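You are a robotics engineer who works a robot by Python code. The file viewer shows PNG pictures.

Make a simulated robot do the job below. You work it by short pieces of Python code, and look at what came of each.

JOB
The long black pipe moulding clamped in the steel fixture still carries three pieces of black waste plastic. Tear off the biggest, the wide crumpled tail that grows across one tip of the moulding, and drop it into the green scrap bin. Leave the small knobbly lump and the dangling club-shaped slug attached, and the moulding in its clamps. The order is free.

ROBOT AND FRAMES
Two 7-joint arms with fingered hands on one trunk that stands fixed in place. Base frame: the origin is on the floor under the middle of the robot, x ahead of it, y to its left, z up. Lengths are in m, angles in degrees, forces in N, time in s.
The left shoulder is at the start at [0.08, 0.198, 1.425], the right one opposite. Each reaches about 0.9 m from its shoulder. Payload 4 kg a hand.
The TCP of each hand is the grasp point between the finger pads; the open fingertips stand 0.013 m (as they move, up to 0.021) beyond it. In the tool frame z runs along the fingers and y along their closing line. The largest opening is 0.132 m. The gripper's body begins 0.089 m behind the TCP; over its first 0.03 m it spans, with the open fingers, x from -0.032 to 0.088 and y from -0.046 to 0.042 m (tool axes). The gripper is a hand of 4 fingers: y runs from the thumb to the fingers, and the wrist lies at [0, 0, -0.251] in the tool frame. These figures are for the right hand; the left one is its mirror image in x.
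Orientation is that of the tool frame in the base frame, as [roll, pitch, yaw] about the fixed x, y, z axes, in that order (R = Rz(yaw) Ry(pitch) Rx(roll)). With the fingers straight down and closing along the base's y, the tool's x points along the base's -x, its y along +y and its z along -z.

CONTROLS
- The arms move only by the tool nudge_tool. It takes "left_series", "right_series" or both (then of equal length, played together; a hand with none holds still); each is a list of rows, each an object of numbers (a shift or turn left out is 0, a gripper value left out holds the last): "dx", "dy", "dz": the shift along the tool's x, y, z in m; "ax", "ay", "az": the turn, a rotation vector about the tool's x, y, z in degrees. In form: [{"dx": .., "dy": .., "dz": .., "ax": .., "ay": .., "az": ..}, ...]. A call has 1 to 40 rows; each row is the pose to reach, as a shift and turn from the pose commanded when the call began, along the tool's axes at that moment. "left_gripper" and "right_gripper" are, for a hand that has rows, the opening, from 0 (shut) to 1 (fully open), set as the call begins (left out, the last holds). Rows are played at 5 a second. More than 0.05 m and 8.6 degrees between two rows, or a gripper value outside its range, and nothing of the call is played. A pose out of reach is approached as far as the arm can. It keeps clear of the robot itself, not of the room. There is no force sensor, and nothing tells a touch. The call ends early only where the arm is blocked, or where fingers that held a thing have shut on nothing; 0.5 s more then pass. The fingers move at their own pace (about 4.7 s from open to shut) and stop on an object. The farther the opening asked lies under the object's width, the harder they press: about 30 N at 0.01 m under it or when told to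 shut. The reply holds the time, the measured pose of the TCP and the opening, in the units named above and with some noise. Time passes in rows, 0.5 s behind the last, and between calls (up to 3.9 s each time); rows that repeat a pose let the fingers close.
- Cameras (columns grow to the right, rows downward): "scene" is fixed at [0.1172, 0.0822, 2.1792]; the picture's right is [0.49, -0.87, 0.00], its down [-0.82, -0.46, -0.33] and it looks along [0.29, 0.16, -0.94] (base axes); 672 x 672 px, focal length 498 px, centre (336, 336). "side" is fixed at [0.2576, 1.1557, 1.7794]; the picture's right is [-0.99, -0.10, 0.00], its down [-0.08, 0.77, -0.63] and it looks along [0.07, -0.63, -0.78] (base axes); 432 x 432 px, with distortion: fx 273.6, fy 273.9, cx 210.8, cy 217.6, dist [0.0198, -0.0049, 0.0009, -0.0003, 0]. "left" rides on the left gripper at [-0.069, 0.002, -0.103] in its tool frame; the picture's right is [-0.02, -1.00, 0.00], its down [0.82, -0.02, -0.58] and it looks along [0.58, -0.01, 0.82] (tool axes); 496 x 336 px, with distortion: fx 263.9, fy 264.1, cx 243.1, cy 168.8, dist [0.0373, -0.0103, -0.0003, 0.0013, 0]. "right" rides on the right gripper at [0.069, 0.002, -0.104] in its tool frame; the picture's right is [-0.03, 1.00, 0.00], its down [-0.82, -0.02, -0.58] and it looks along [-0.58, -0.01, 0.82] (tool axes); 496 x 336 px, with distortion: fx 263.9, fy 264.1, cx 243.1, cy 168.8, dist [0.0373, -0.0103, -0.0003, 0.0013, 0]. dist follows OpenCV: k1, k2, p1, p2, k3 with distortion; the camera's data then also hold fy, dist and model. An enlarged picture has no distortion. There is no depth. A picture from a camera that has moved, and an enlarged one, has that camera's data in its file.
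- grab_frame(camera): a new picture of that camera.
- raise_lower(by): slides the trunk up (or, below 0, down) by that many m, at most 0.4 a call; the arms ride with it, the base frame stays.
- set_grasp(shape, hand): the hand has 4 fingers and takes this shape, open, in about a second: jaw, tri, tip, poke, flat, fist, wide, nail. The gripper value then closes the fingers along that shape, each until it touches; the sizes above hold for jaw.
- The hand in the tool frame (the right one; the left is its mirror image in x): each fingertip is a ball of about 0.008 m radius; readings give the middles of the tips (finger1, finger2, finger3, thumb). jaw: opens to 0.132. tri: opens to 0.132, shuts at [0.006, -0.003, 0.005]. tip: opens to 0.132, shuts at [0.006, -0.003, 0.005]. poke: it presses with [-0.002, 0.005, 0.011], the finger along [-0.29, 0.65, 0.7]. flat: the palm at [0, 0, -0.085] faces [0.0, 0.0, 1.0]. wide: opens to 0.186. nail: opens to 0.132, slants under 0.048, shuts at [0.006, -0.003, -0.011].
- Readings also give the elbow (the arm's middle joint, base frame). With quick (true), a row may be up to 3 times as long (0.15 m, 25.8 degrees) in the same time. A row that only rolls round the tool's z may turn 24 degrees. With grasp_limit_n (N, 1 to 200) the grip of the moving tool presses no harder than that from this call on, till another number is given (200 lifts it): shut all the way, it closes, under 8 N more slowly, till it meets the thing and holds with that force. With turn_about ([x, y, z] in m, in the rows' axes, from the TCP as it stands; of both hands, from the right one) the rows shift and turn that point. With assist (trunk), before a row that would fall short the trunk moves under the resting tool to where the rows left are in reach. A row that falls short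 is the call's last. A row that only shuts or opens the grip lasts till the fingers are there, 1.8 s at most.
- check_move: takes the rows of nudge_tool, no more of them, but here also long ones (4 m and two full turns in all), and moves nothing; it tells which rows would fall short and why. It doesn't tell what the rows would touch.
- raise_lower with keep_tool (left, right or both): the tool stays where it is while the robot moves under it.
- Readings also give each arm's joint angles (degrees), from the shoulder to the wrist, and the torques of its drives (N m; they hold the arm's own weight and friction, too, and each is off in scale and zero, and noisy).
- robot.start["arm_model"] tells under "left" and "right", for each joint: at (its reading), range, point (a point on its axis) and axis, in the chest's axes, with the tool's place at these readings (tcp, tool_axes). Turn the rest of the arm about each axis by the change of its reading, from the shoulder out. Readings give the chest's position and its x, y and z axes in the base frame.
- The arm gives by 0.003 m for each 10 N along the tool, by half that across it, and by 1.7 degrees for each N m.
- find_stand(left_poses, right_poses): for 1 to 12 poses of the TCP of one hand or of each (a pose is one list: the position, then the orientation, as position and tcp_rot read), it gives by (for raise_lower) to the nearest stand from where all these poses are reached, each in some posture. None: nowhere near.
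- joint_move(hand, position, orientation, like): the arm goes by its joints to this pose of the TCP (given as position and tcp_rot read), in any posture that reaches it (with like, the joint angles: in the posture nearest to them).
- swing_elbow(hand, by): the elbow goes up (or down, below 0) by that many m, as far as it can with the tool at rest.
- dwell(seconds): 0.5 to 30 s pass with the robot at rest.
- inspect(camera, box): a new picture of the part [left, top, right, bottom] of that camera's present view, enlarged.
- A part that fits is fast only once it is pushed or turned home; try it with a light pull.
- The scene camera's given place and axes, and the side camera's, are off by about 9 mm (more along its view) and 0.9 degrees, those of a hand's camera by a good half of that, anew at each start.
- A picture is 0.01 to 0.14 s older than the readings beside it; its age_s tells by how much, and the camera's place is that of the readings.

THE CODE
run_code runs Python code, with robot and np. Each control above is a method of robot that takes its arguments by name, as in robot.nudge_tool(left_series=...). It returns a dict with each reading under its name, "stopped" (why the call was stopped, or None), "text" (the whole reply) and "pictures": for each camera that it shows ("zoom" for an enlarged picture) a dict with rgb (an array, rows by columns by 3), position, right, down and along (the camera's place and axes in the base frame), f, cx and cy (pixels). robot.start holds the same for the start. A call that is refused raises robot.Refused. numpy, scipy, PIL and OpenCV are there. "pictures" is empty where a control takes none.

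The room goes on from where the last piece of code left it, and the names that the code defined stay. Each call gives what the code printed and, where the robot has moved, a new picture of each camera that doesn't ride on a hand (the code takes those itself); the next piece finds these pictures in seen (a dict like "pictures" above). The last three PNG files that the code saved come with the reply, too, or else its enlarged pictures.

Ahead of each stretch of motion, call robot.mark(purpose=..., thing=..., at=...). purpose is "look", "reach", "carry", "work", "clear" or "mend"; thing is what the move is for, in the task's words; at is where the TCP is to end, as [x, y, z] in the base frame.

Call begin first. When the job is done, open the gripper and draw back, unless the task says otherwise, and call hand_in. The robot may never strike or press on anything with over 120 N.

Request:
begin()

```text
The code runs in /workdir/runs/start0.
clock: 0.0
left_position: [0.4693, 0.4304, 1.1649]
left_tcp_rot: [-180.0, 0.0, 180.0]
left_opening: 0.1318
left_shape: jaw
left_fingertips: [[-0.0174, 0.0739, 0.0051], [0.0181, 0.0739, 0.0053], [0.018, -0.0735, 0.0041], [-0.0181, -0.0742, 0.0052]]
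left_joint angles: [31.0, -0.7, 95.9, 22.5, 72.3, -161.8, 131.2]
left_joint torques: [0.39, 13.59, 11.85, 5.66, -0.03, 0.05, -0.09]
left_elbow: [0.2214, 0.2822, 1.3072]
right_position: [0.6354, 0.0114, 1.1648]
right_tcp_rot: [-179.9, 0.0, 179.9]
right_opening: 0.1321
right_shape: jaw
right_fingertips: [[0.0179, 0.0739, 0.0054], [-0.0179, 0.0734, 0.0049], [-0.018, -0.0734, 0.0051], [0.0184, -0.0738, 0.0047]]
right_joint angles: [-20.6, 52.5, 19.5, 46.2, 105.6, 164.1, 36.2]
right_joint torques: [-1.4, 16.68, 15.85, 4.69, 0.11, 0.0, 0.19]
right_elbow: [0.3666, -0.0914, 1.3052]
trunk travel left (down, up): [-0.834, 0.006]
chest position: [0.0044, 0.0024, 1.4249]
chest axes: [[1.0, -0.0002, -0.003], [0.0002, 1.0, -0.0013], [0.003, 0.0013, 1.0]]
at 0 s; pictures: scene, side
```

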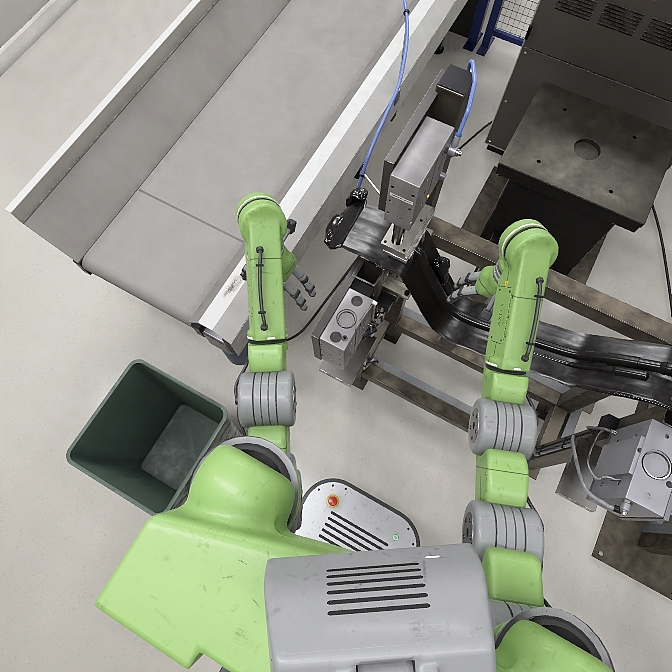

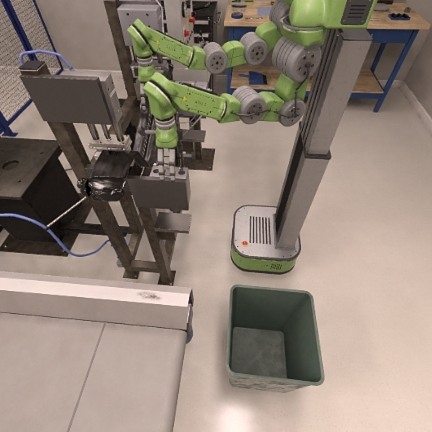

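```python
from PIL import Image
print(robot.start.keys())
print(robot.start['arm_model'])
def save(p,name): Image.fromarray(np.asarray(p['rgb']).astype(np.uint8)).save(name)
r=robot.inspect(camera='scene',box=[300,160,440,300]); z1=r['pictures']['zoom']; save(z1,'z1.png')
print({k:v for k,v in z1.items() if k!='rgb'}, z1['rgb'].shape)
r=robot.inspect(camera='side',box=[60,130,160,230]); z2=r['pictures']['zoom']; save(z2,'z2.png')
print({k:v for k,v in z2.items() if k!='rgb'}, z2['rgb'].shape)
r=robot.grab_frame(camera='left'); print(r['text']); l0=r['pictures']['left']; save(l0,'l0.png')
print({k:v for k,v in l0.items() if k!='rgb'})
```

```text
dict_keys(['stopped', 'text', 'clock', 'left_position', 'left_tcp_rot', 'left_opening', 'left_shape', 'left_fingertips', 'left_joint angles', 'left_joint torques', 'left_elbow', 'right_position', 'right_tcp_rot', 'right_opening', 'right_shape', 'right_fingertips', 'right_joint angles', 'right_joint torques', 'right_elbow', 'trunk travel left (down, up)', 'chest position', 'chest axes', 'pictures', 'arm_model'])
{'left': {'at': [31.02, -0.75, 95.88, 22.54, 72.27, -161.79, 131.21], 'range': [[-107.0, 107.0], [-66.0, 124.0], [-26.0, 95.0], [2.0, 147.0], [-164.0, 164.0], [-164.0, 164.0], [-172.0, 172.0]], 'point': [[0.0754, 0.1955, 0.1007], [0.0757, 0.1957, 0.0006], [0.0744, 0.1947, -0.1673], [0.2148, 0.2792, -0.1159], [0.3032, 0.3324, -0.1021], [0.4604, 0.427, -0.0051], [0.4608, 0.4271, -0.0751]], 'axis': [[-0.003, -0.0013, 1.0], [0.5154, -0.857, 0.0004], [0.5154, -0.857, 0.0004], [0.5154, -0.857, 0.0004], [-0.7576, -0.4558, -0.4672], [-0.5734, -0.6523, 0.4956], [-0.0054, -0.0022, 1.0]], 'slides': [False, False, False, False, False, False, False], 'tcp': [0.4617, 0.4275, -0.2565], 'tool_axes': [[-1.0, 0.0004, -0.0054], [0.0004, 1.0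, 0.0022], [0.0054, 0.0022, -1.0]]}, 'right': {'at': [-20.55, 52.5, 19.53, 46.2, 105.59, 164.08, 36.18], 'range': [[-107.0, 107.0], [-66.0, 124.0], [-26.0, 95.0], [2.0, 147.0], [-164.0, 164.0], [-164.0, 164.0], [-172.0, 172.0]], 'point': [[0.0755, -0.1995, 0.1002], [0.0757, -0.1994, 0.0001], [0.2008, -0.1525, -0.1017], [0.3608, -0.0925, -0.1187], [0.4573, -0.0563, -0.104], [0.6282, 0.0077, -0.0053], [0.6286, 0.0079, -0.0753]], 'axis': [[0.003, 0.0013, -1.0], [0.3511, -0.9363, -0.0002], [0.3511, -0.9363, -0.0002], [0.3511, -0.9363, -0.0002], [0.8236, 0.3088, 0.4757], [0.7017, 0.5118, -0.4957], [0.0051, 0.0018, -1.0]], 'slides': [False, False, False, False, False, False, False], 'tcp': [0.6295, 0.0082, -0.2566], 'tool_axes': [[-1.0, 0.0003, -0.0051], [0.0003, 1.0, 0.0018], [0.0051, 0.0018, -1.0]]}}
{'position': array([0.1172, 0.0822, 2.1792]), 'right': array([ 0.4912, -0.871 ,  0.    ]), 'down': array([-0.8214, -0.4632, -0.3327]), 'along': array([ 0.2898,  0.1635, -0.943 ]), 'f': 2391.8, 'cx': 172.8, 'cy': 844.8, 'age_s': 0.032} (672, 672, 3)
{'position': array([0.2576, 1.1557, 1.7794]), 'right': array([-0.9945, -0.1045,  0.    ]), 'down': array([-0.0812,  0.7727, -0.6296]), 'along': array([ 0.0658, -0.6262, -0.7769]), 'f': 1185.4, 'cx': 650.4, 'cy': 378.5, 'age_s': 0.046} (432, 432, 3)
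taken
{'position': array([0.5383, 0.4345, 1.2687]), 'right': array([ 2.520e-02, -9.997e-01, -3.000e-04]), 'down': array([-0.8158, -0.0207,  0.578 ]), 'along': array([-0.5778, -0.0143, -0.8161]), 'f': 263.9, 'cx': 243.1, 'cy': 168.8, 'fy': 264.1, 'dist': array([ 0.0373, -0.0103, -0.0003,  0.0013,  0.    ]), 'model': 'radial', 'age_s': 0.028}
at 0 s; pictures: z1.png, z2.png, l0.png
```

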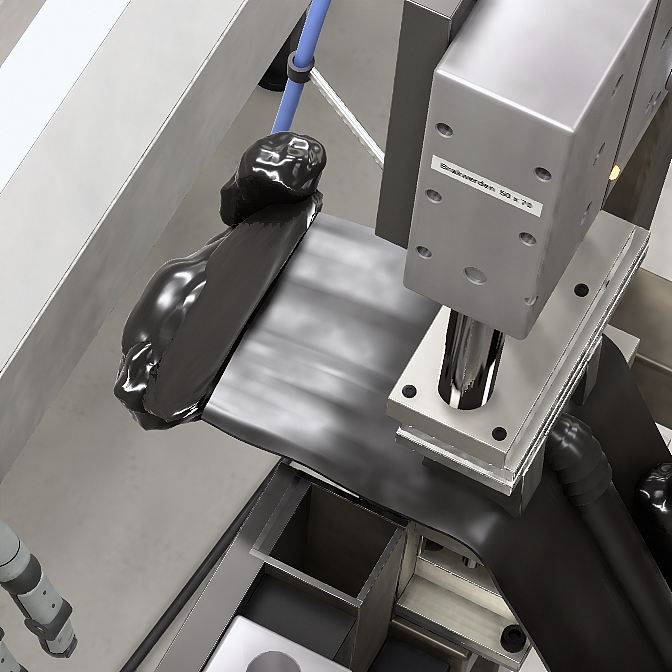

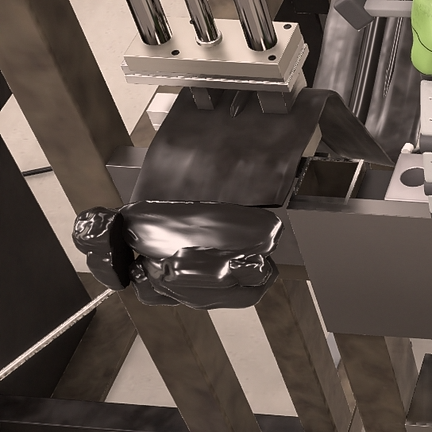

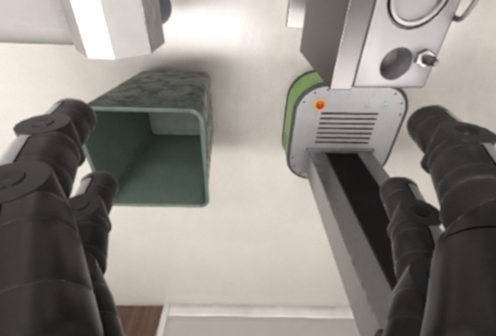

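```python
r=robot.inspect(camera='scene',box=[380,200,672,492]); z=r['pictures']['zoom']; save(z,'z1.png')
r=robot.inspect(camera='side',box=[20,0,240,220]); z=r['pictures']['zoom']; save(z,'z2.png')
r=robot.grab_frame(camera='right'); r0=r['pictures']['right']; Image.fromarray(r0['rgb']).resize((992,672),Image.LANCZOS).save('r0.png')
```

```text
at 0 s; pictures: z1.png, z2.png, r0.png
```

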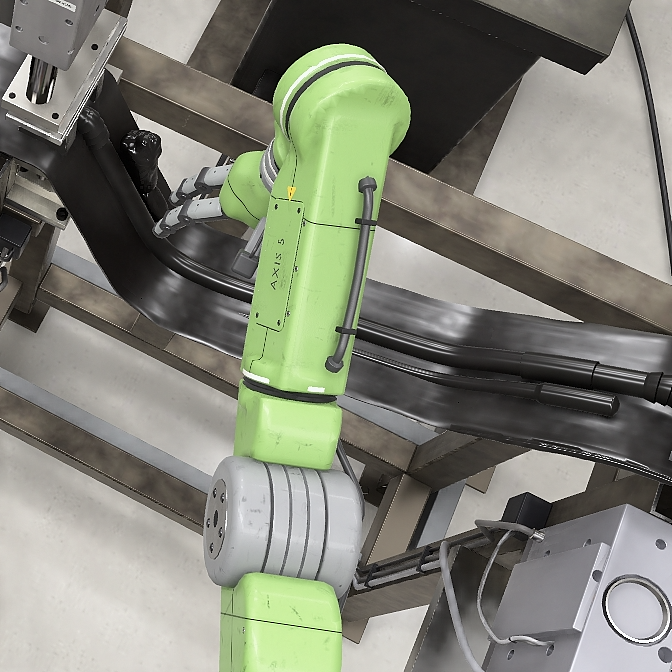

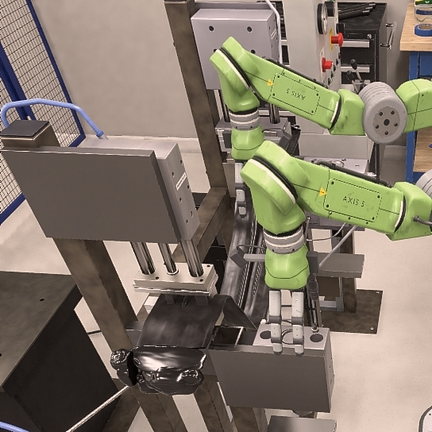

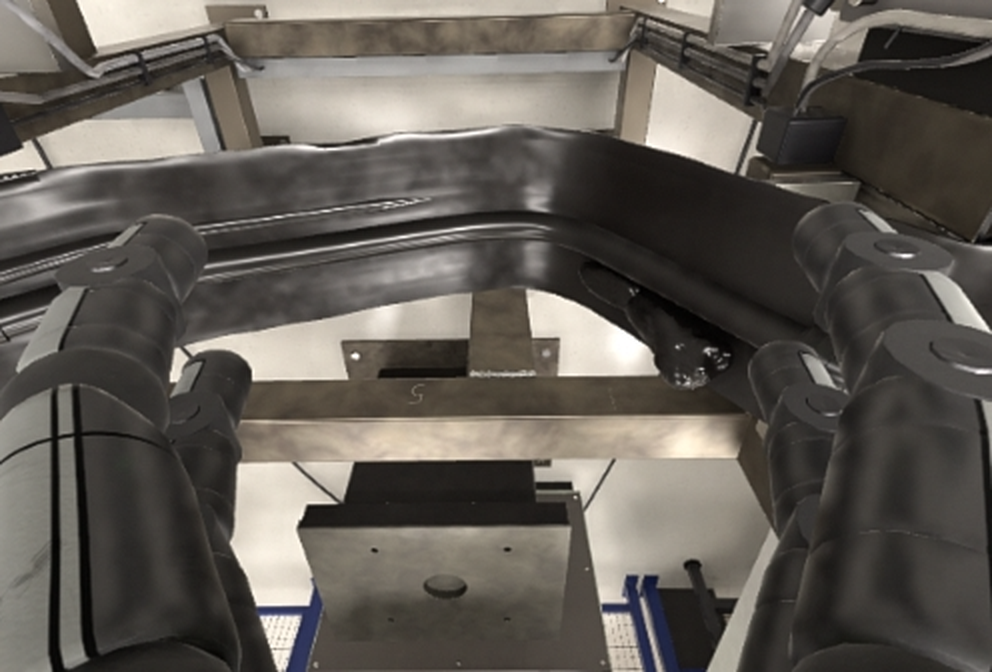

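```python
r=robot.inspect(camera='scene',box=[300,170,400,270]); za=r['pictures']['zoom']; 
def up(p,name,s=1.5,gamma=0.6):
    a=(np.asarray(p['rgb'])/255.)**gamma*255
    im=Image.fromarray(a.astype(np.uint8)); im=im.resize((int(im.width*s),int(im.height*s)),Image.LANCZOS); im.save(name)
up(za,'z1.png',1.5)
r=robot.inspect(camera='side',box=[70,155,142,227]); zb=r['pictures']['zoom']; up(zb,'z2.png',2)
r=robot.inspect(camera='side',box=[90,0,220,130]); zc=r['pictures']['zoom']; up(zc,'z3.png',2)
for z in (za,zb): print({k:v for k,v in z.items() if k!='rgb'})
```

```text
{'position': array([0.1172, 0.0822, 2.1792]), 'right': array([ 0.4912, -0.871 ,  0.    ]), 'down': array([-0.8214, -0.4632, -0.3327]), 'along': array([ 0.2898,  0.1635, -0.943 ]), 'f': 3348.6, 'cx': 241.9, 'cy': 1115.5, 'age_s': 0.032}
{'position': array([0.2576, 1.1557, 1.7794]), 'right': array([-0.9945, -0.1045,  0.    ]), 'down': array([-0.0812,  0.7727, -0.6296]), 'along': array([ 0.0658, -0.6262, -0.7769]), 'f': 1646.1, 'cx': 843.6, 'cy': 375.8, 'age_s': 0.046}
at 0 s; pictures: z1.png, z2.png, z3.png
```

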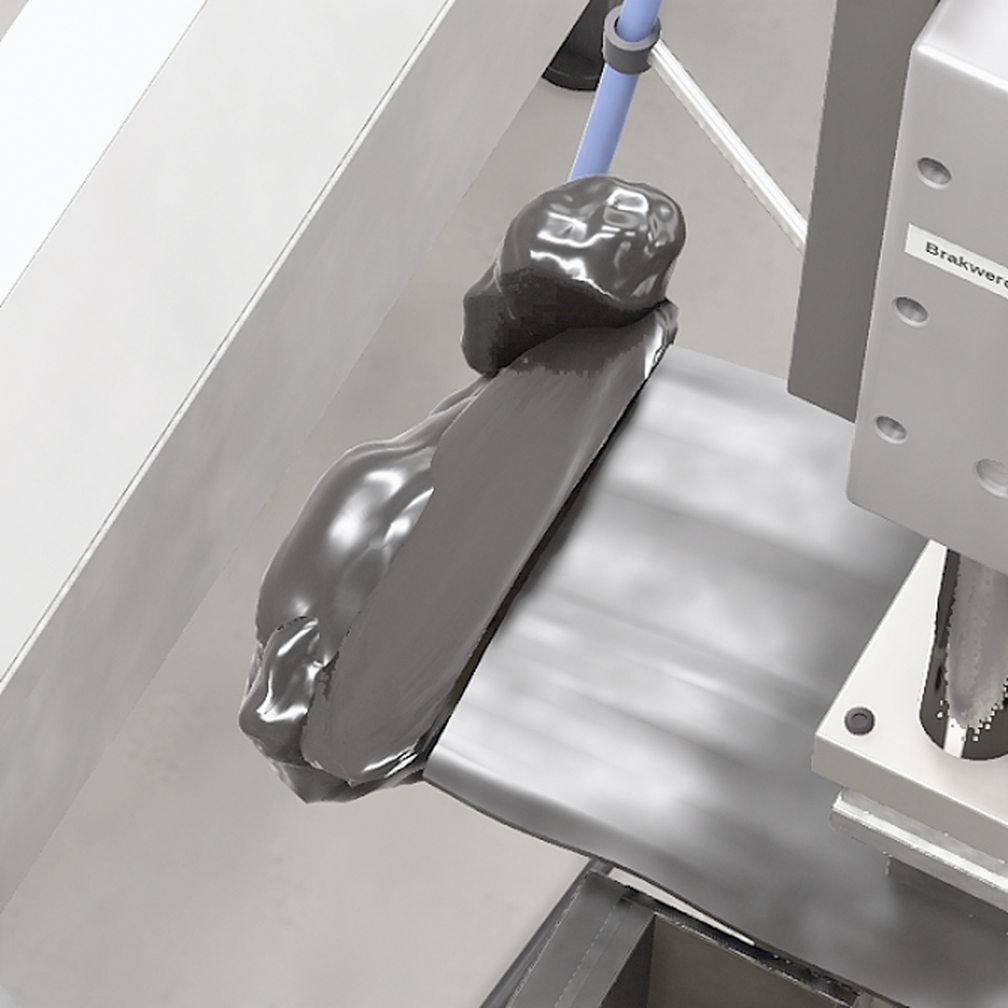

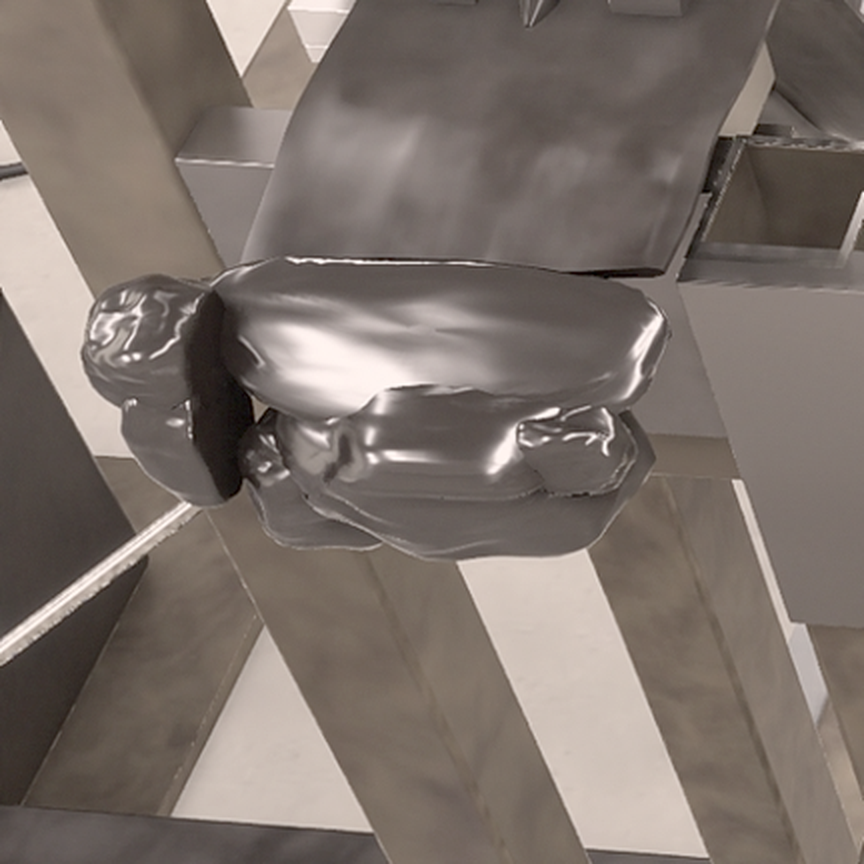

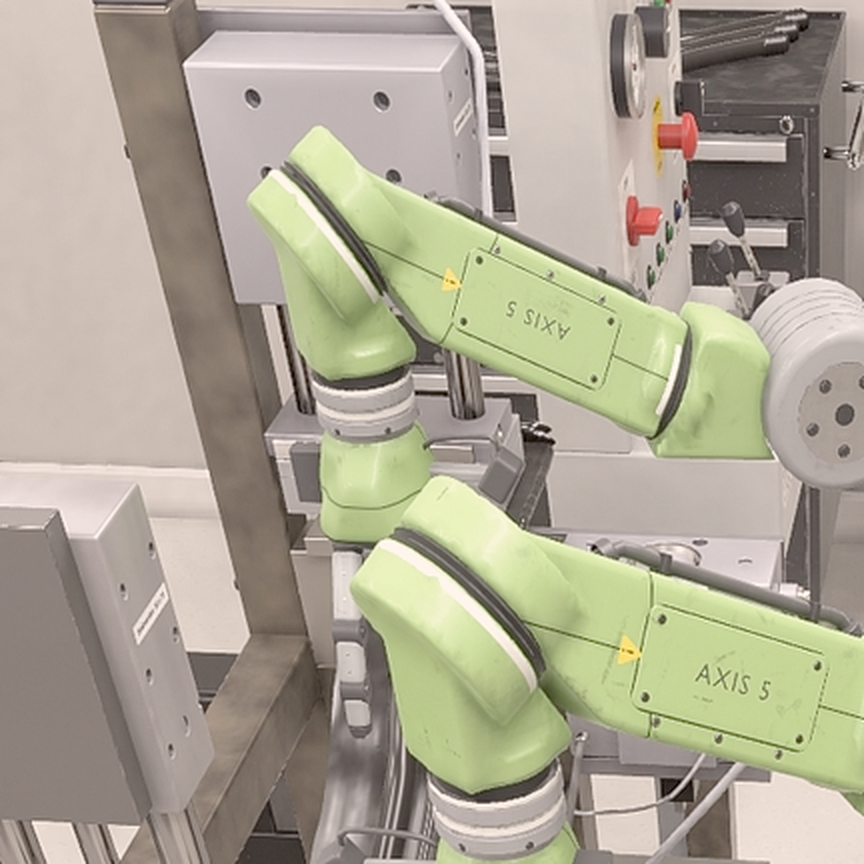

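```python
r=robot.inspect(camera='side',box=[140,35,200,95]); zc=r['pictures']['zoom']; up(zc,'z1.png',2)
r=robot.inspect(camera='right',box=[270,110,390,210]); zc=r['pictures']['zoom']; up(zc,'z2.png',2)
r=robot.inspect(camera='scene',box=[400,220,490,310]); zc=r['pictures']['zoom']; up(zc,'z3.png',1.3)
```

```text
at 0 s; pictures: z1.png, z2.png, z3.png
```

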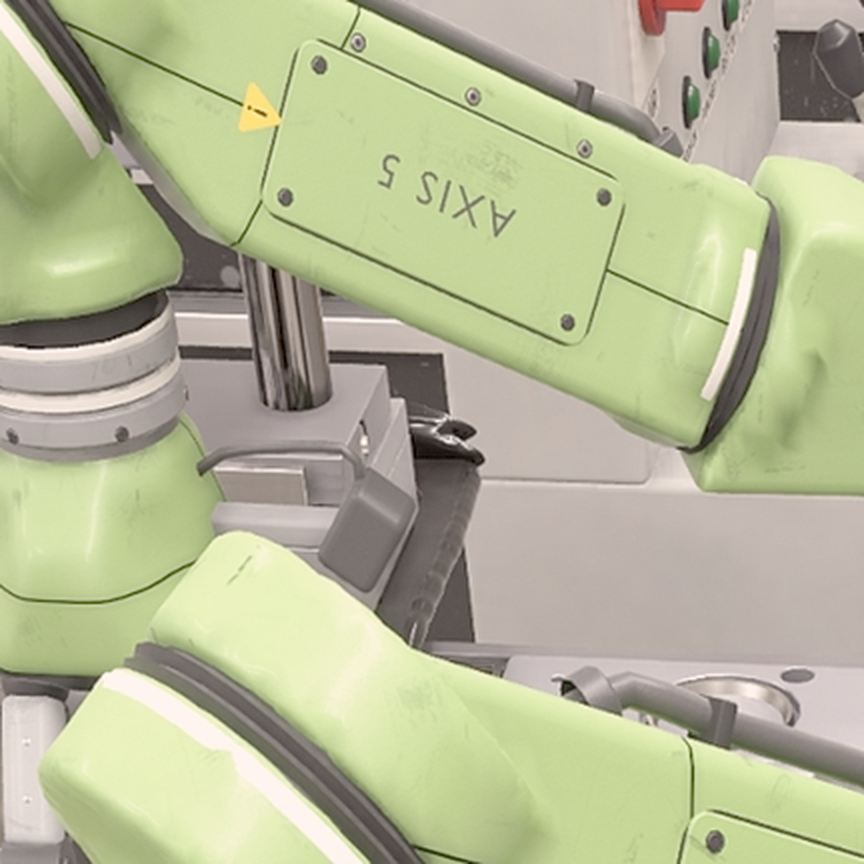

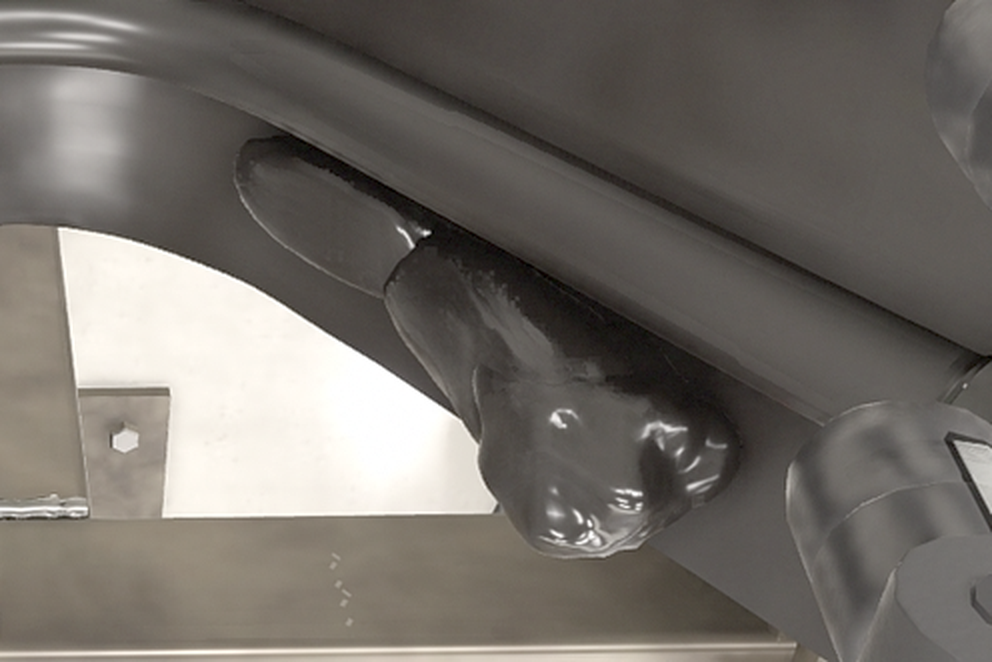

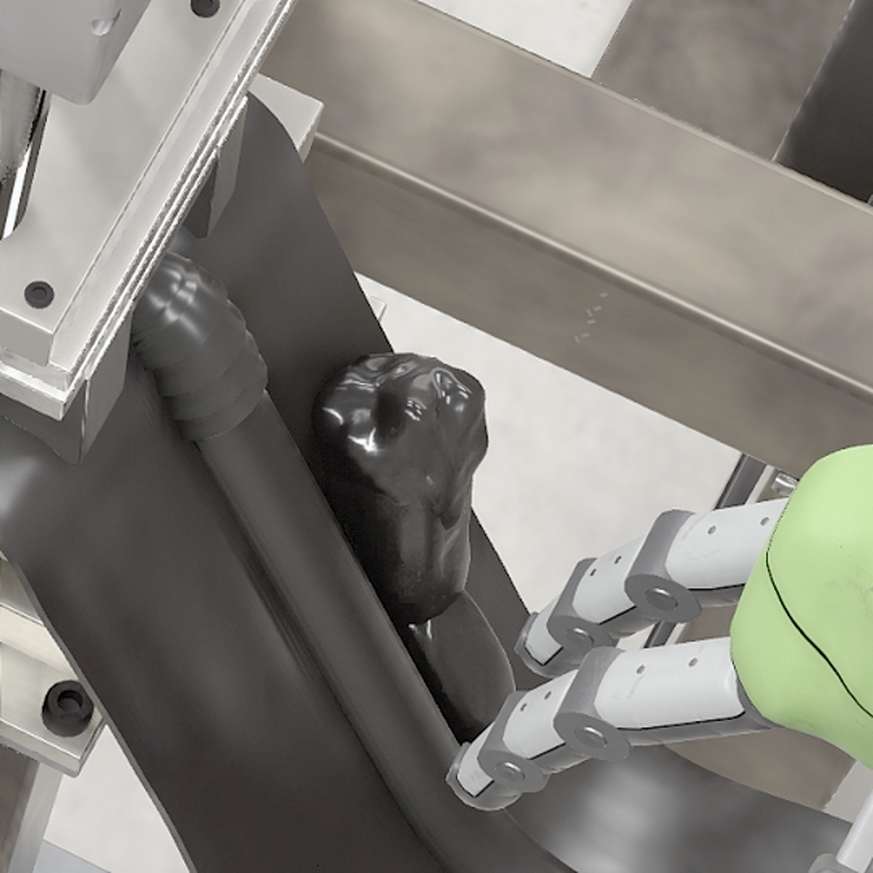

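```python
import cv2
from scipy.spatial.transform import Rotation as Rot
def ray(p,u,v):
    fx=p['f']; fy=p.get('fy',fx)
    if 'dist' in p and p['dist'] is not None:
        K=np.array([[fx,0,p['cx']],[0,fy,p['cy']],[0,0,1]])
        x,y=cv2.undistortPoints(np.array([[[u,v]]],float),K,np.array(p['dist'],float))[0,0]
    else: x,y=(u-p['cx'])/fx,(v-p['cy'])/fy
    d=np.array(p['right'])*x+np.array(p['down'])*y+np.array(p['along'])
    return np.array(p['position'],float),d/np.linalg.norm(d)
def tri(*rays):
    A=np.zeros((3,3));b=np.zeros(3)
    for o,d in rays:
        M=np.eye(3)-np.outer(d,d);A+=M;b+=M@o
    X=np.linalg.solve(A,b)
    return X,[round(float(np.linalg.norm(np.cross(X-o,d))),4) for o,d in rays]
def proj(p,X):
    X=np.atleast_2d(X)-np.array(p['position'])
    c=np.stack([X@p['right'],X@p['down'],X@p['along']],1)
    fx=p['f']; fy=p.get('fy',fx)
    K=np.array([[fx,0,p['cx']],[0,fy,p['cy']],[0,0,1]])
    return cv2.projectPoints(c,np.zeros(3),np.zeros(3),K,np.array(p.get('dist',np.zeros(5)),float))[0][:,0]
def atz(p,u,v,z):
    o,d=ray(p,u,v); return o+d*(z-o[2])/d[2]
np.set_printoptions(precision=4,suppress=True)
for n,a,b in [('near corner',(424,778),(665,274)),('far corner',(672,345),(243,262)),('blob',(590,250),(150,340)),('knob',(285,690),(575,450)),('tube corner',(590,870),(680,280)),('lower lip corner',(305,803),(655,460)),('mid bulge',(350,540),(420,450)),('low blob',(490,330),(190,460))]:
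    print(n,*tri(ray(za,a[0]/1.5,a[1]/1.5),ray(zb,b[0]/2,b[1]/2)))
S=robot.start['pictures']['scene']; D=robot.start['pictures']['side']
for n,a,b in [('bin1',(137,359),(229,375)),('bin2',(66,458),(324,384)),('bin3',(231,413),(231,286)),('conv corner',(199,321),(191,309)),]:
    print(n,*tri(ray(S,*a),ray(D,*b)))
r=robot.inspect(camera='scene',box=[260,240,350,330]); zf=r['pictures']['zoom']; up(zf,'z1.png',1.3,0.8)
r=robot.inspect(camera='side',box=[130,130,202,202]); zg=r['pictures']['zoom']; up(zg,'z2.png',2,0.8)
r=robot.inspect(camera='scene',box=[160,140,420,400]); zh=r['pictures']['zoom']; up(zh,'z3.png',1.5,0.8)
```

```text
near corner [0.6838 0.3863 1.0344] [0.0056, 0.0056]
far corner [0.8289 0.3921 1.0325] [0.0075, 0.0075]
blob [0.8481 0.4269 1.0277] [0.007, 0.007]
knob [0.7049 0.4398 1.0033] [0.005, 0.005]
tube corner [0.7017 0.3456 0.9927] [0.006, 0.006]
lower lip corner [0.6875 0.424  0.9841] [0.0049, 0.0049]
mid bulge [0.7536 0.4469 1.005 ] [0.0042, 0.0042]
low blob [0.8356 0.4491 0.9942] [0.0049, 0.0049]
bin1 [0.2101 0.9391 0.5044] [0.0045, 0.0045]
bin2 [-0.1711  0.9314  0.5124] [0.0004, 0.0004]
bin3 [0.2186 0.5487 0.4948] [0.0008, 0.0008]
conv corner [0.3928 0.7516 0.6822] [0.0122, 0.0122]
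at 0 s; pictures: z1.png, z2.png, z3.png
```

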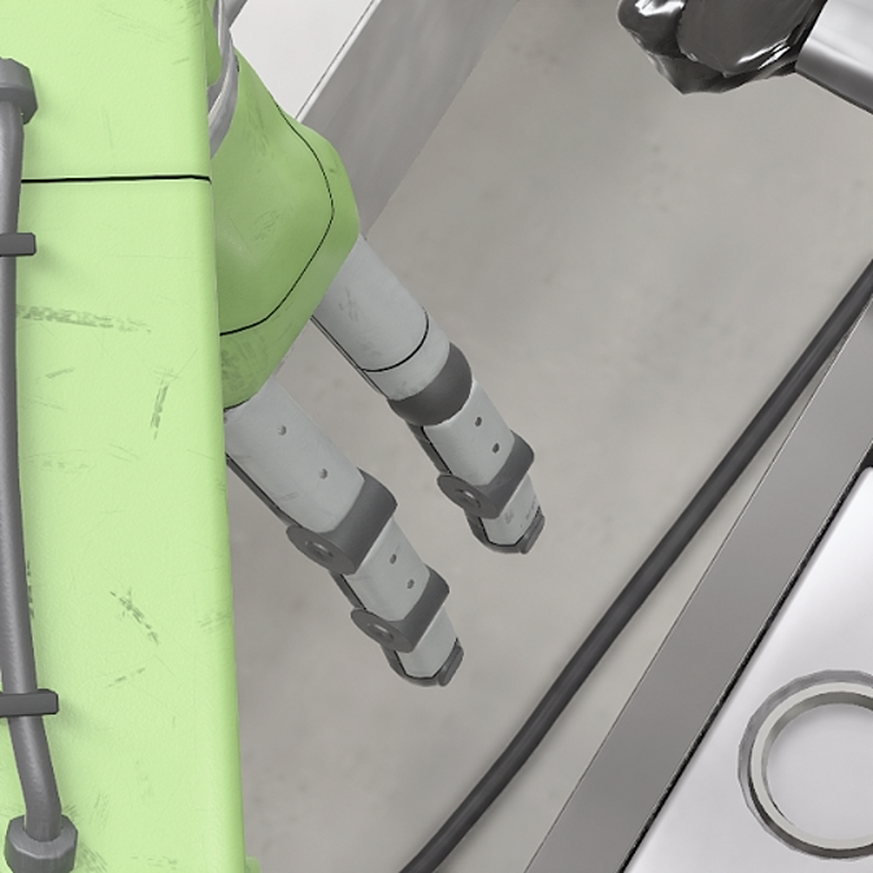

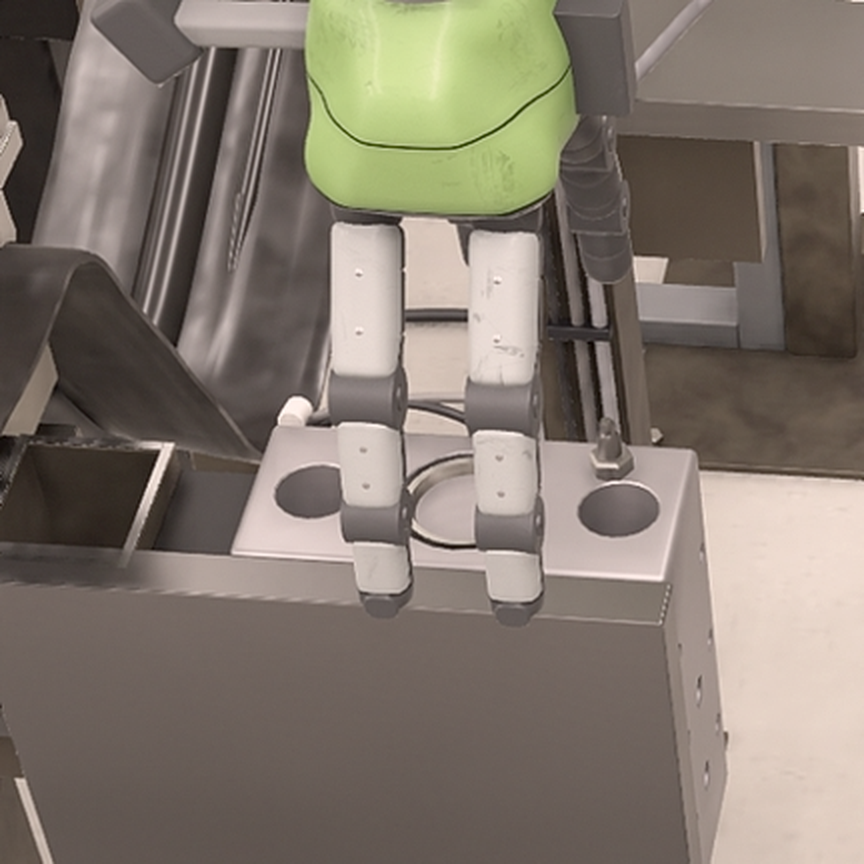

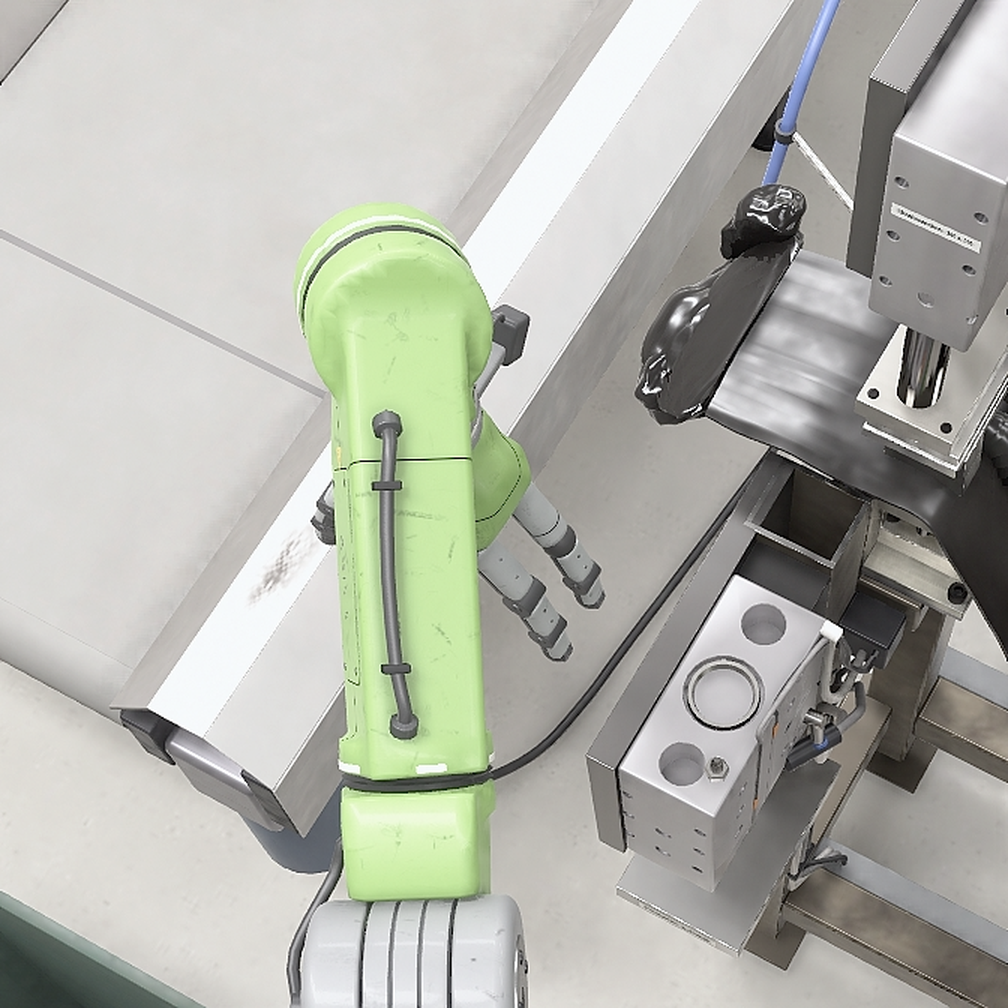

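```python
def RR(rpy): return Rot.from_euler('xyz',rpy,degrees=True).as_matrix()
st=robot.start
def tips(r,h): return np.array(r[h+'_position'])+np.array(r[h+'_fingertips'])@RR(r[h+'_tcp_rot']).T
TL=tips(st,'left');TR=tips(st,'right')
print(TL,TR)
print(proj(zf,TL)*1.3); print(proj(zg,TL)*2); print(proj(zc,TR)*1.3)
print(proj(l0,TL))
r=robot.inspect(camera='left',box=[296,0,496,135]); zl=r['pictures']['zoom']; up(zl,'z1.png',2,0.8)
r=robot.inspect(camera='left',box=[40,0,360,217]); zl2=r['pictures']['zoom']; up(zl2,'z2.png',2,0.8)
r=robot.inspect(camera='side',box=[150,190,360,400]); zs2=r['pictures']['zoom']; up(zs2,'z3.png',2,0.8)
```

```text
[[0.4867 0.5043 1.1598]
 [0.4512 0.5043 1.1596]
 [0.4513 0.3569 1.1608]
 [0.4874 0.3562 1.1597]] [[ 0.6176  0.0853  1.1593]
 [ 0.6534  0.0848  1.1598]
 [ 0.6533 -0.062   1.1598]
 [ 0.6169 -0.0624  1.1602]]
[[ -53.8615  251.9895]
 [-135.7718  371.2977]
 [ 407.9191  656.0112]
 [ 490.9669  533.0227]]
[[388.0126 571.1748]
 [515.3019 580.9828]
 [607.6837 244.6538]
 [490.8586 238.4518]]
[[ 440.549   806.3343]
 [ 509.4764  682.2318]
 [1099.8717  973.8295]
 [1038.7233 1106.0355]]
[[ 82.0427 118.1486]
 [104.8809 181.3838]
 [387.5883 188.3474]
 [416.1472 124.1598]]
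at 0 s; pictures: z1.png, z2.png, z3.png
```

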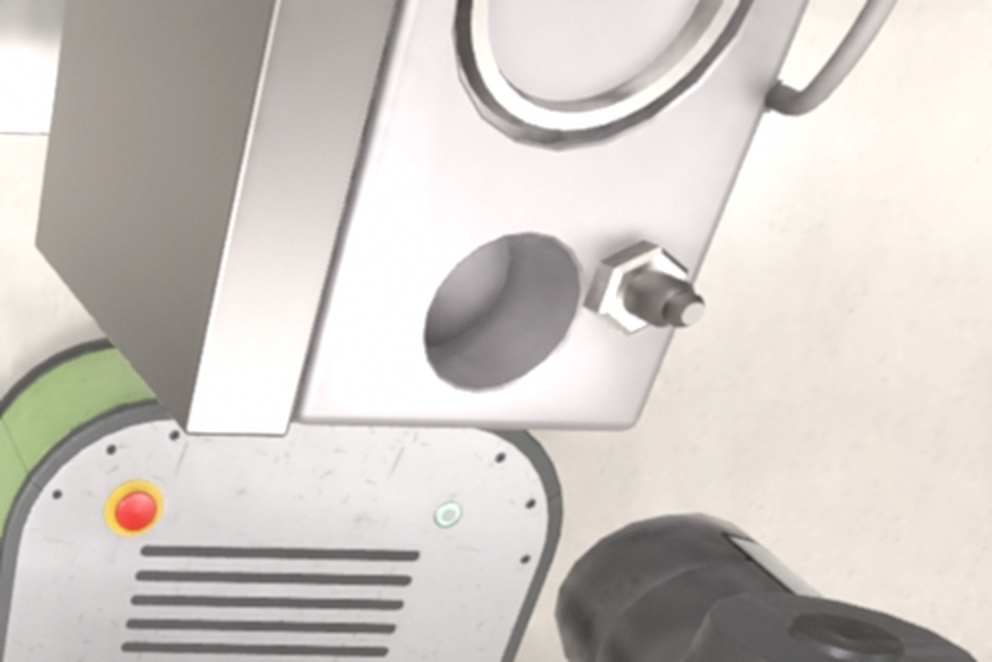

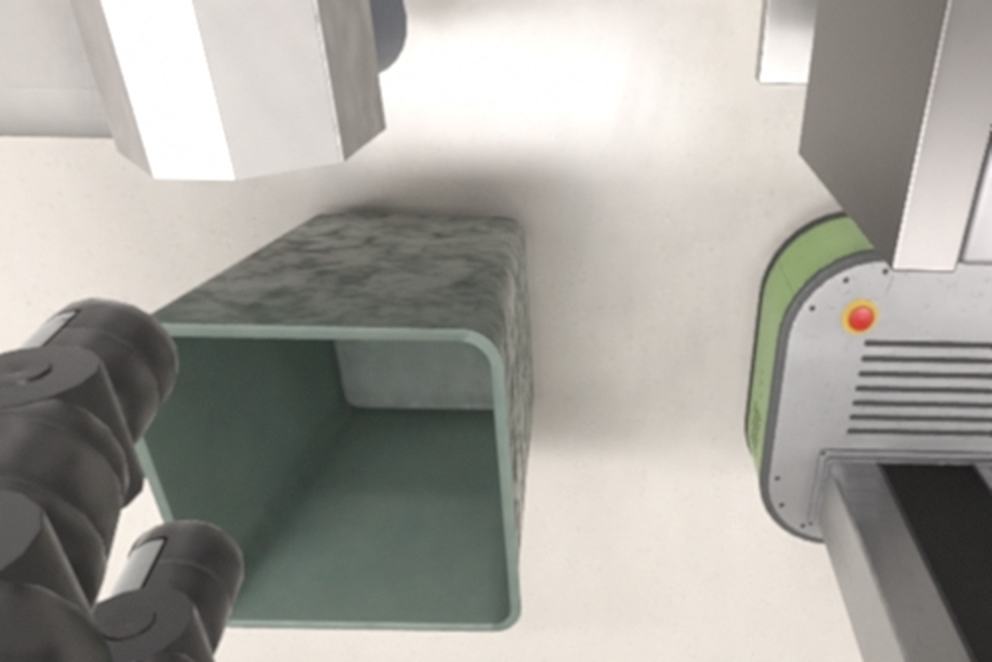

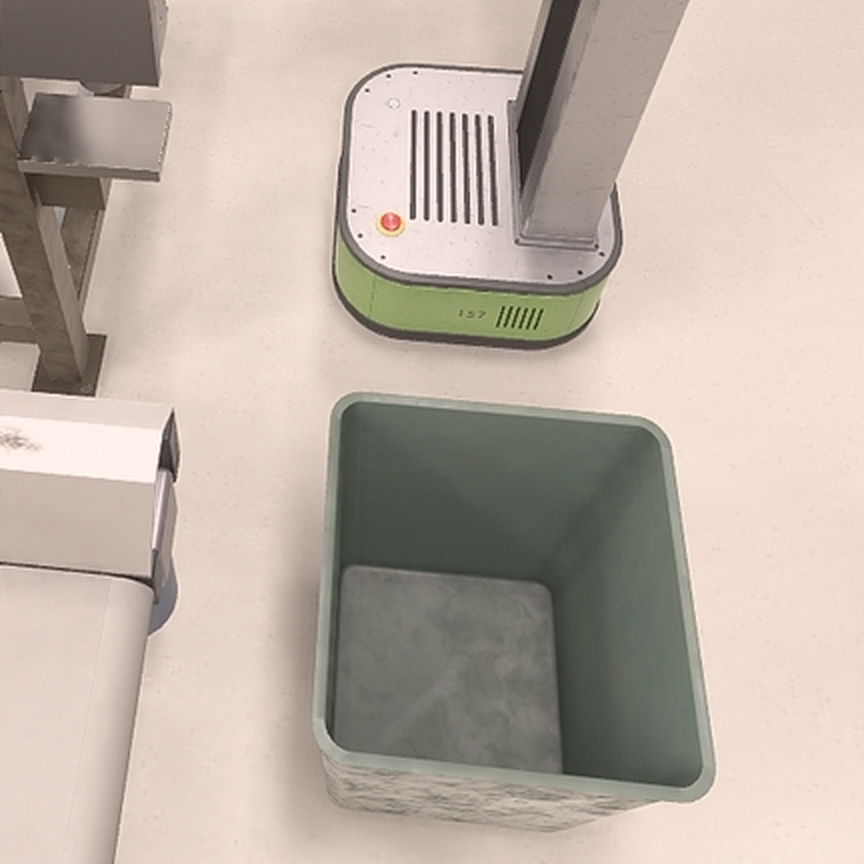

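```python
from scipy.optimize import least_squares
def corr(p,c):
    q=dict(p); Rm=Rot.from_rotvec(c[3:6]).as_matrix()
    q['position']=np.array(p['position'])+c[:3]
    for k in('right','down','along'): q[k]=Rm@np.array(p[k])
    return q
obs={ 'estop':[('S',S,333,501,1),('D',zs2,390,221,2),('L',zl,135,510,2)],
'green':[('S',S,396,538,1),('D',zs2,393,103,2),('L',zl,448,513,2)],
'plate':[('S',zh,586,751,1.5),('D',zg,666,624,2),('L',zl,188,431,2)],
'hole':[('S',zh,681,764,1.5),('D',zg,619,510,2),('L',zl,503,313,2)],
'bolt':[('S',zh,719,764,1.5),('D',zg,608,421,2),('L',zl,692,313,2)],
'hole2':[('S',zh,763,624,1.5),('D',zg,312,490,2)],
'corner':[('S',za,424,778,1.5),('D',zb,665,274,2)],
'platebot':[('S',zh,598,843,1.5),('L',zl,37,243,2),('D',zs2,159,84,2)],
'rail1':[('S',zh,147,707,1.5),('D',zs2,159,471,2),('L',zl2,152,177,2)],
'rail2':[('S',zh,180,727,1.5),('D',zs2,163,428,2),('L',zl2,233,179,2)],
'rail3':[('S',zh,273,789,1.5),('D',zs2,174,406,2),('L',zl2,343,160,2)],
'shelf':[('S',zh,616,886,1.5),('D',zs2,160,173,2),('L',zl2,760,82,2)],
}
known=[('S',zf,509,527,1.3,TL[3]),('S',zf,428,657,1.3,TL[2]),('D',zg,384,592,2,TL[0]),('D',zg,514,601,2,TL[1]),('D',zg,607,260,2,TL[2]),('S',zc,548,647,1.3,TR[1]),('S',zc,480,777,1.3,TR[0])]
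cams=['S','D','L']; names=list(obs)
X0=[tri(*[ray(p,u/s,v/s) for c,p,u,v,s in obs[n]])[0] for n in names]
def res(x):
    C={c:x[6*i:6*i+6] for i,c in enumerate(cams)}; P=x[18:].reshape(-1,3); out=[]
    for c in cams:
        k=0.55 if c=='L' else 1
        out+=list(C[c][:3]/(0.007*k))+list(C[c][3:]/np.radians(0.6*k))
    def e(c,p,u,v,s,X,sig):
        o,d=ray(corr(p,C[c]),u/s,v/s); w=(X-o)/np.linalg.norm(X-o); return list((w-d)/sig)
    for n,X in zip(names,P):
        for ob in obs[n]: out+=e(*ob,X,0.0012)
    for ob in known: out+=e(*ob,0.002)
    return np.array(out)
sol=least_squares(res,np.r_[np.zeros(18),np.ravel(X0)])
C={c:sol.x[6*i:6*i+6] for i,c in enumerate(cams)}
print(sol.cost,{c:(C[c][:3],np.degrees(C[c][3:])) for c in cams})
for n,X in zip(names,sol.x[18:].reshape(-1,3)): print(n,X)
zaC=corr(za,C['S']); zbC=corr(zb,C['D']); SC=corr(S,C['S']); DC=corr(D,C['D'])
for n,a,b in [('near corner',(424,778),(665,274)),('far corner',(672,345),(243,262)),('blob',(590,250),(150,340)),('knob',(285,690),(575,450)),('tube corner',(590,870),(680,280)),('lower lip corner',(305,803),(655,460)),('mid bulge',(350,540),(420,450)),('low blob',(490,330),(190,460)),('slab near',(345,778),(668,320)),('slab far',(672,305),(215,280)),('knob/bulge',(308,620),(520,425))]:
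    print(n,*tri(ray(zaC,a[0]/1.5,a[1]/1.5),ray(zbC,b[0]/2,b[1]/2)))
for n,a,b in [('bin1',(137,359),(229,372)),('bin2',(66,458),(324,384)),('bin3',(231,413),(231,286))]:
    print(n,*tri(ray(SC,*a),ray(DC,*b)))
```

```text
44.50490121309248 {'S': (array([ 0.0038,  0.0091, -0.0133]), array([ 0.0193,  0.3236, -0.577 ])), 'D': (array([0.0004, 0.004 , 0.01  ]), array([ 0.067 , -0.2099, -0.3839])), 'L': (array([-0.0036,  0.0028,  0.0019]), array([0.159 , 0.0474, 0.2543]))}
estop [0.1371 0.1209 0.2547]
green [ 0.137  -0.1395  0.2426]
plate [0.4469 0.3463 1.0022]
hole [0.4717 0.2887 1.0004]
bolt [0.4773 0.2649 1.0202]
hole2 [0.5828 0.2892 0.9998]
corner [0.6789 0.3851 1.0399]
platebot [0.4458 0.3454 0.8187]
rail1 [0.3953 0.7449 0.7082]
rail2 [0.395  0.6976 0.7025]
rail3 [0.3954 0.6417 0.6364]
shelf [0.4565 0.3455 0.6518]
near corner [0.679  0.3851 1.0399] [0.0005, 0.0005]
far corner [0.8233 0.39   1.0375] [0.0008, 0.0008]
blob [0.843  0.4243 1.0322] [0.0001, 0.0001]
knob [0.7009 0.438  1.008 ] [0.0002, 0.0002]
tube corner [0.6962 0.345  0.9988] [0.0008, 0.0008]
lower lip corner [0.6833 0.4225 0.989 ] [0.0001, 0.0001]
mid bulge [0.7494 0.4447 1.0094] [0.0016, 0.0016]
low blob [0.8311 0.4465 0.9984] [0.0017, 0.0017]
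slab near [0.6721 0.4037 1.0367] [0.0005, 0.0005]
slab far [0.8336 0.396  1.035 ] [0.0027, 0.0027]
knob/bulge [0.716  0.4393 1.0196] [0.0, 0.0]
bin1 [0.213  0.9348 0.5159] [0.0031, 0.0031]
bin2 [-0.1679  0.9382  0.5138] [0.0016, 0.0016]
bin3 [0.2181 0.5523 0.499 ] [0.0023, 0.0023]
at 0 s; pictures: none, as the robot has not moved
```

```python
# things under the right hand
zcC=corr(zc,C['S'])
print('slug',tri(ray(zcC,405/1.3,410/1.3),ray(r0,345,176)))
print('bend near edge',tri(ray(SC,441,335),ray(r0,258,63)))
print('bend far edge',tri(ray(zcC,650/1.3,745/1.3),ray(r0,256,144)))
def Rg(a,p=0,t=0):
    a=np.radians(a)
    z=np.array([np.cos(a),-np.sin(a),0]); x=-np.array([np.sin(a),np.cos(a),0]); y=np.cross(z,x)
    R=np.stack([x,y,z],1)
    return Rot.from_euler('x',-t,degrees=True).as_matrix()@Rot.from_euler('y',p,degrees=True).as_matrix()@R
def rpy(R): return [float(v) for v in Rot.from_matrix(R).as_euler('xyz',degrees=True)]
AM=st['arm_model']
def fk(q,h='left',chest=None,axes=None):
    m=AM[h]; T=np.eye(4); pts=[];axs=[]
    for i in range(7):
        p=np.array(m['point'][i]);ax=np.array(m['axis'][i]);ax=ax/np.linalg.norm(ax)
        pts.append(T[:3,:3]@p+T[:3,3]);axs.append(T[:3,:3]@ax)
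        R=Rot.from_rotvec(ax*np.radians(q[i]-m['at'][i])).as_matrix()
        A=np.eye(4);A[:3,:3]=R;A[:3,3]=p-R@p;T=T@A
    P=T[:3,:3]@np.array(m['tcp'])+T[:3,3]; R=T[:3,:3]@np.array(m['tool_axes']).T
    c=np.array(st['chest position'] if chest is None else chest); Ac=np.array(st['chest axes'] if axes is None else axes).T
    return c+Ac@P,Ac@R,c+np.array(pts)@Ac.T,np.array(axs)@Ac.T
print(fk(st['left_joint angles'])[:2])
for a in (10,20,30,35,40,45,50):
    R=Rg(a); G=np.array([0.745,0.425,1.01])
    r=robot.find_stand(left_poses=[list(map(float,G))+rpy(R),list(map(float,G-0.12*R[:,2]))+rpy(R),list(map(float,G+[-0.02,0.05,0]))+rpy(R)])
    print(a,r['text'])
```

```text
slug (array([0.8002, 0.1492, 0.9677]), [0.0035, 0.0035])
bend near edge (array([0.6964, 0.0466, 0.7579]), [0.0119, 0.0119])
bend far edge (array([0.87  , 0.0363, 0.7348]), [0.0052, 0.0052])
(array([0.4657, 0.4293, 1.1668]), array([[-1.    ,  0.0015,  0.003 ],
       [ 0.0014,  1.    ,  0.0009],
       [-0.003 ,  0.0009, -1.    ]]))
10 by: -0.3
20 by: -0.4
30 by: -0.4
35 by: -0.4
40 by: None
45 by: None
50 by: None
at 0 s; pictures: scene, side
```

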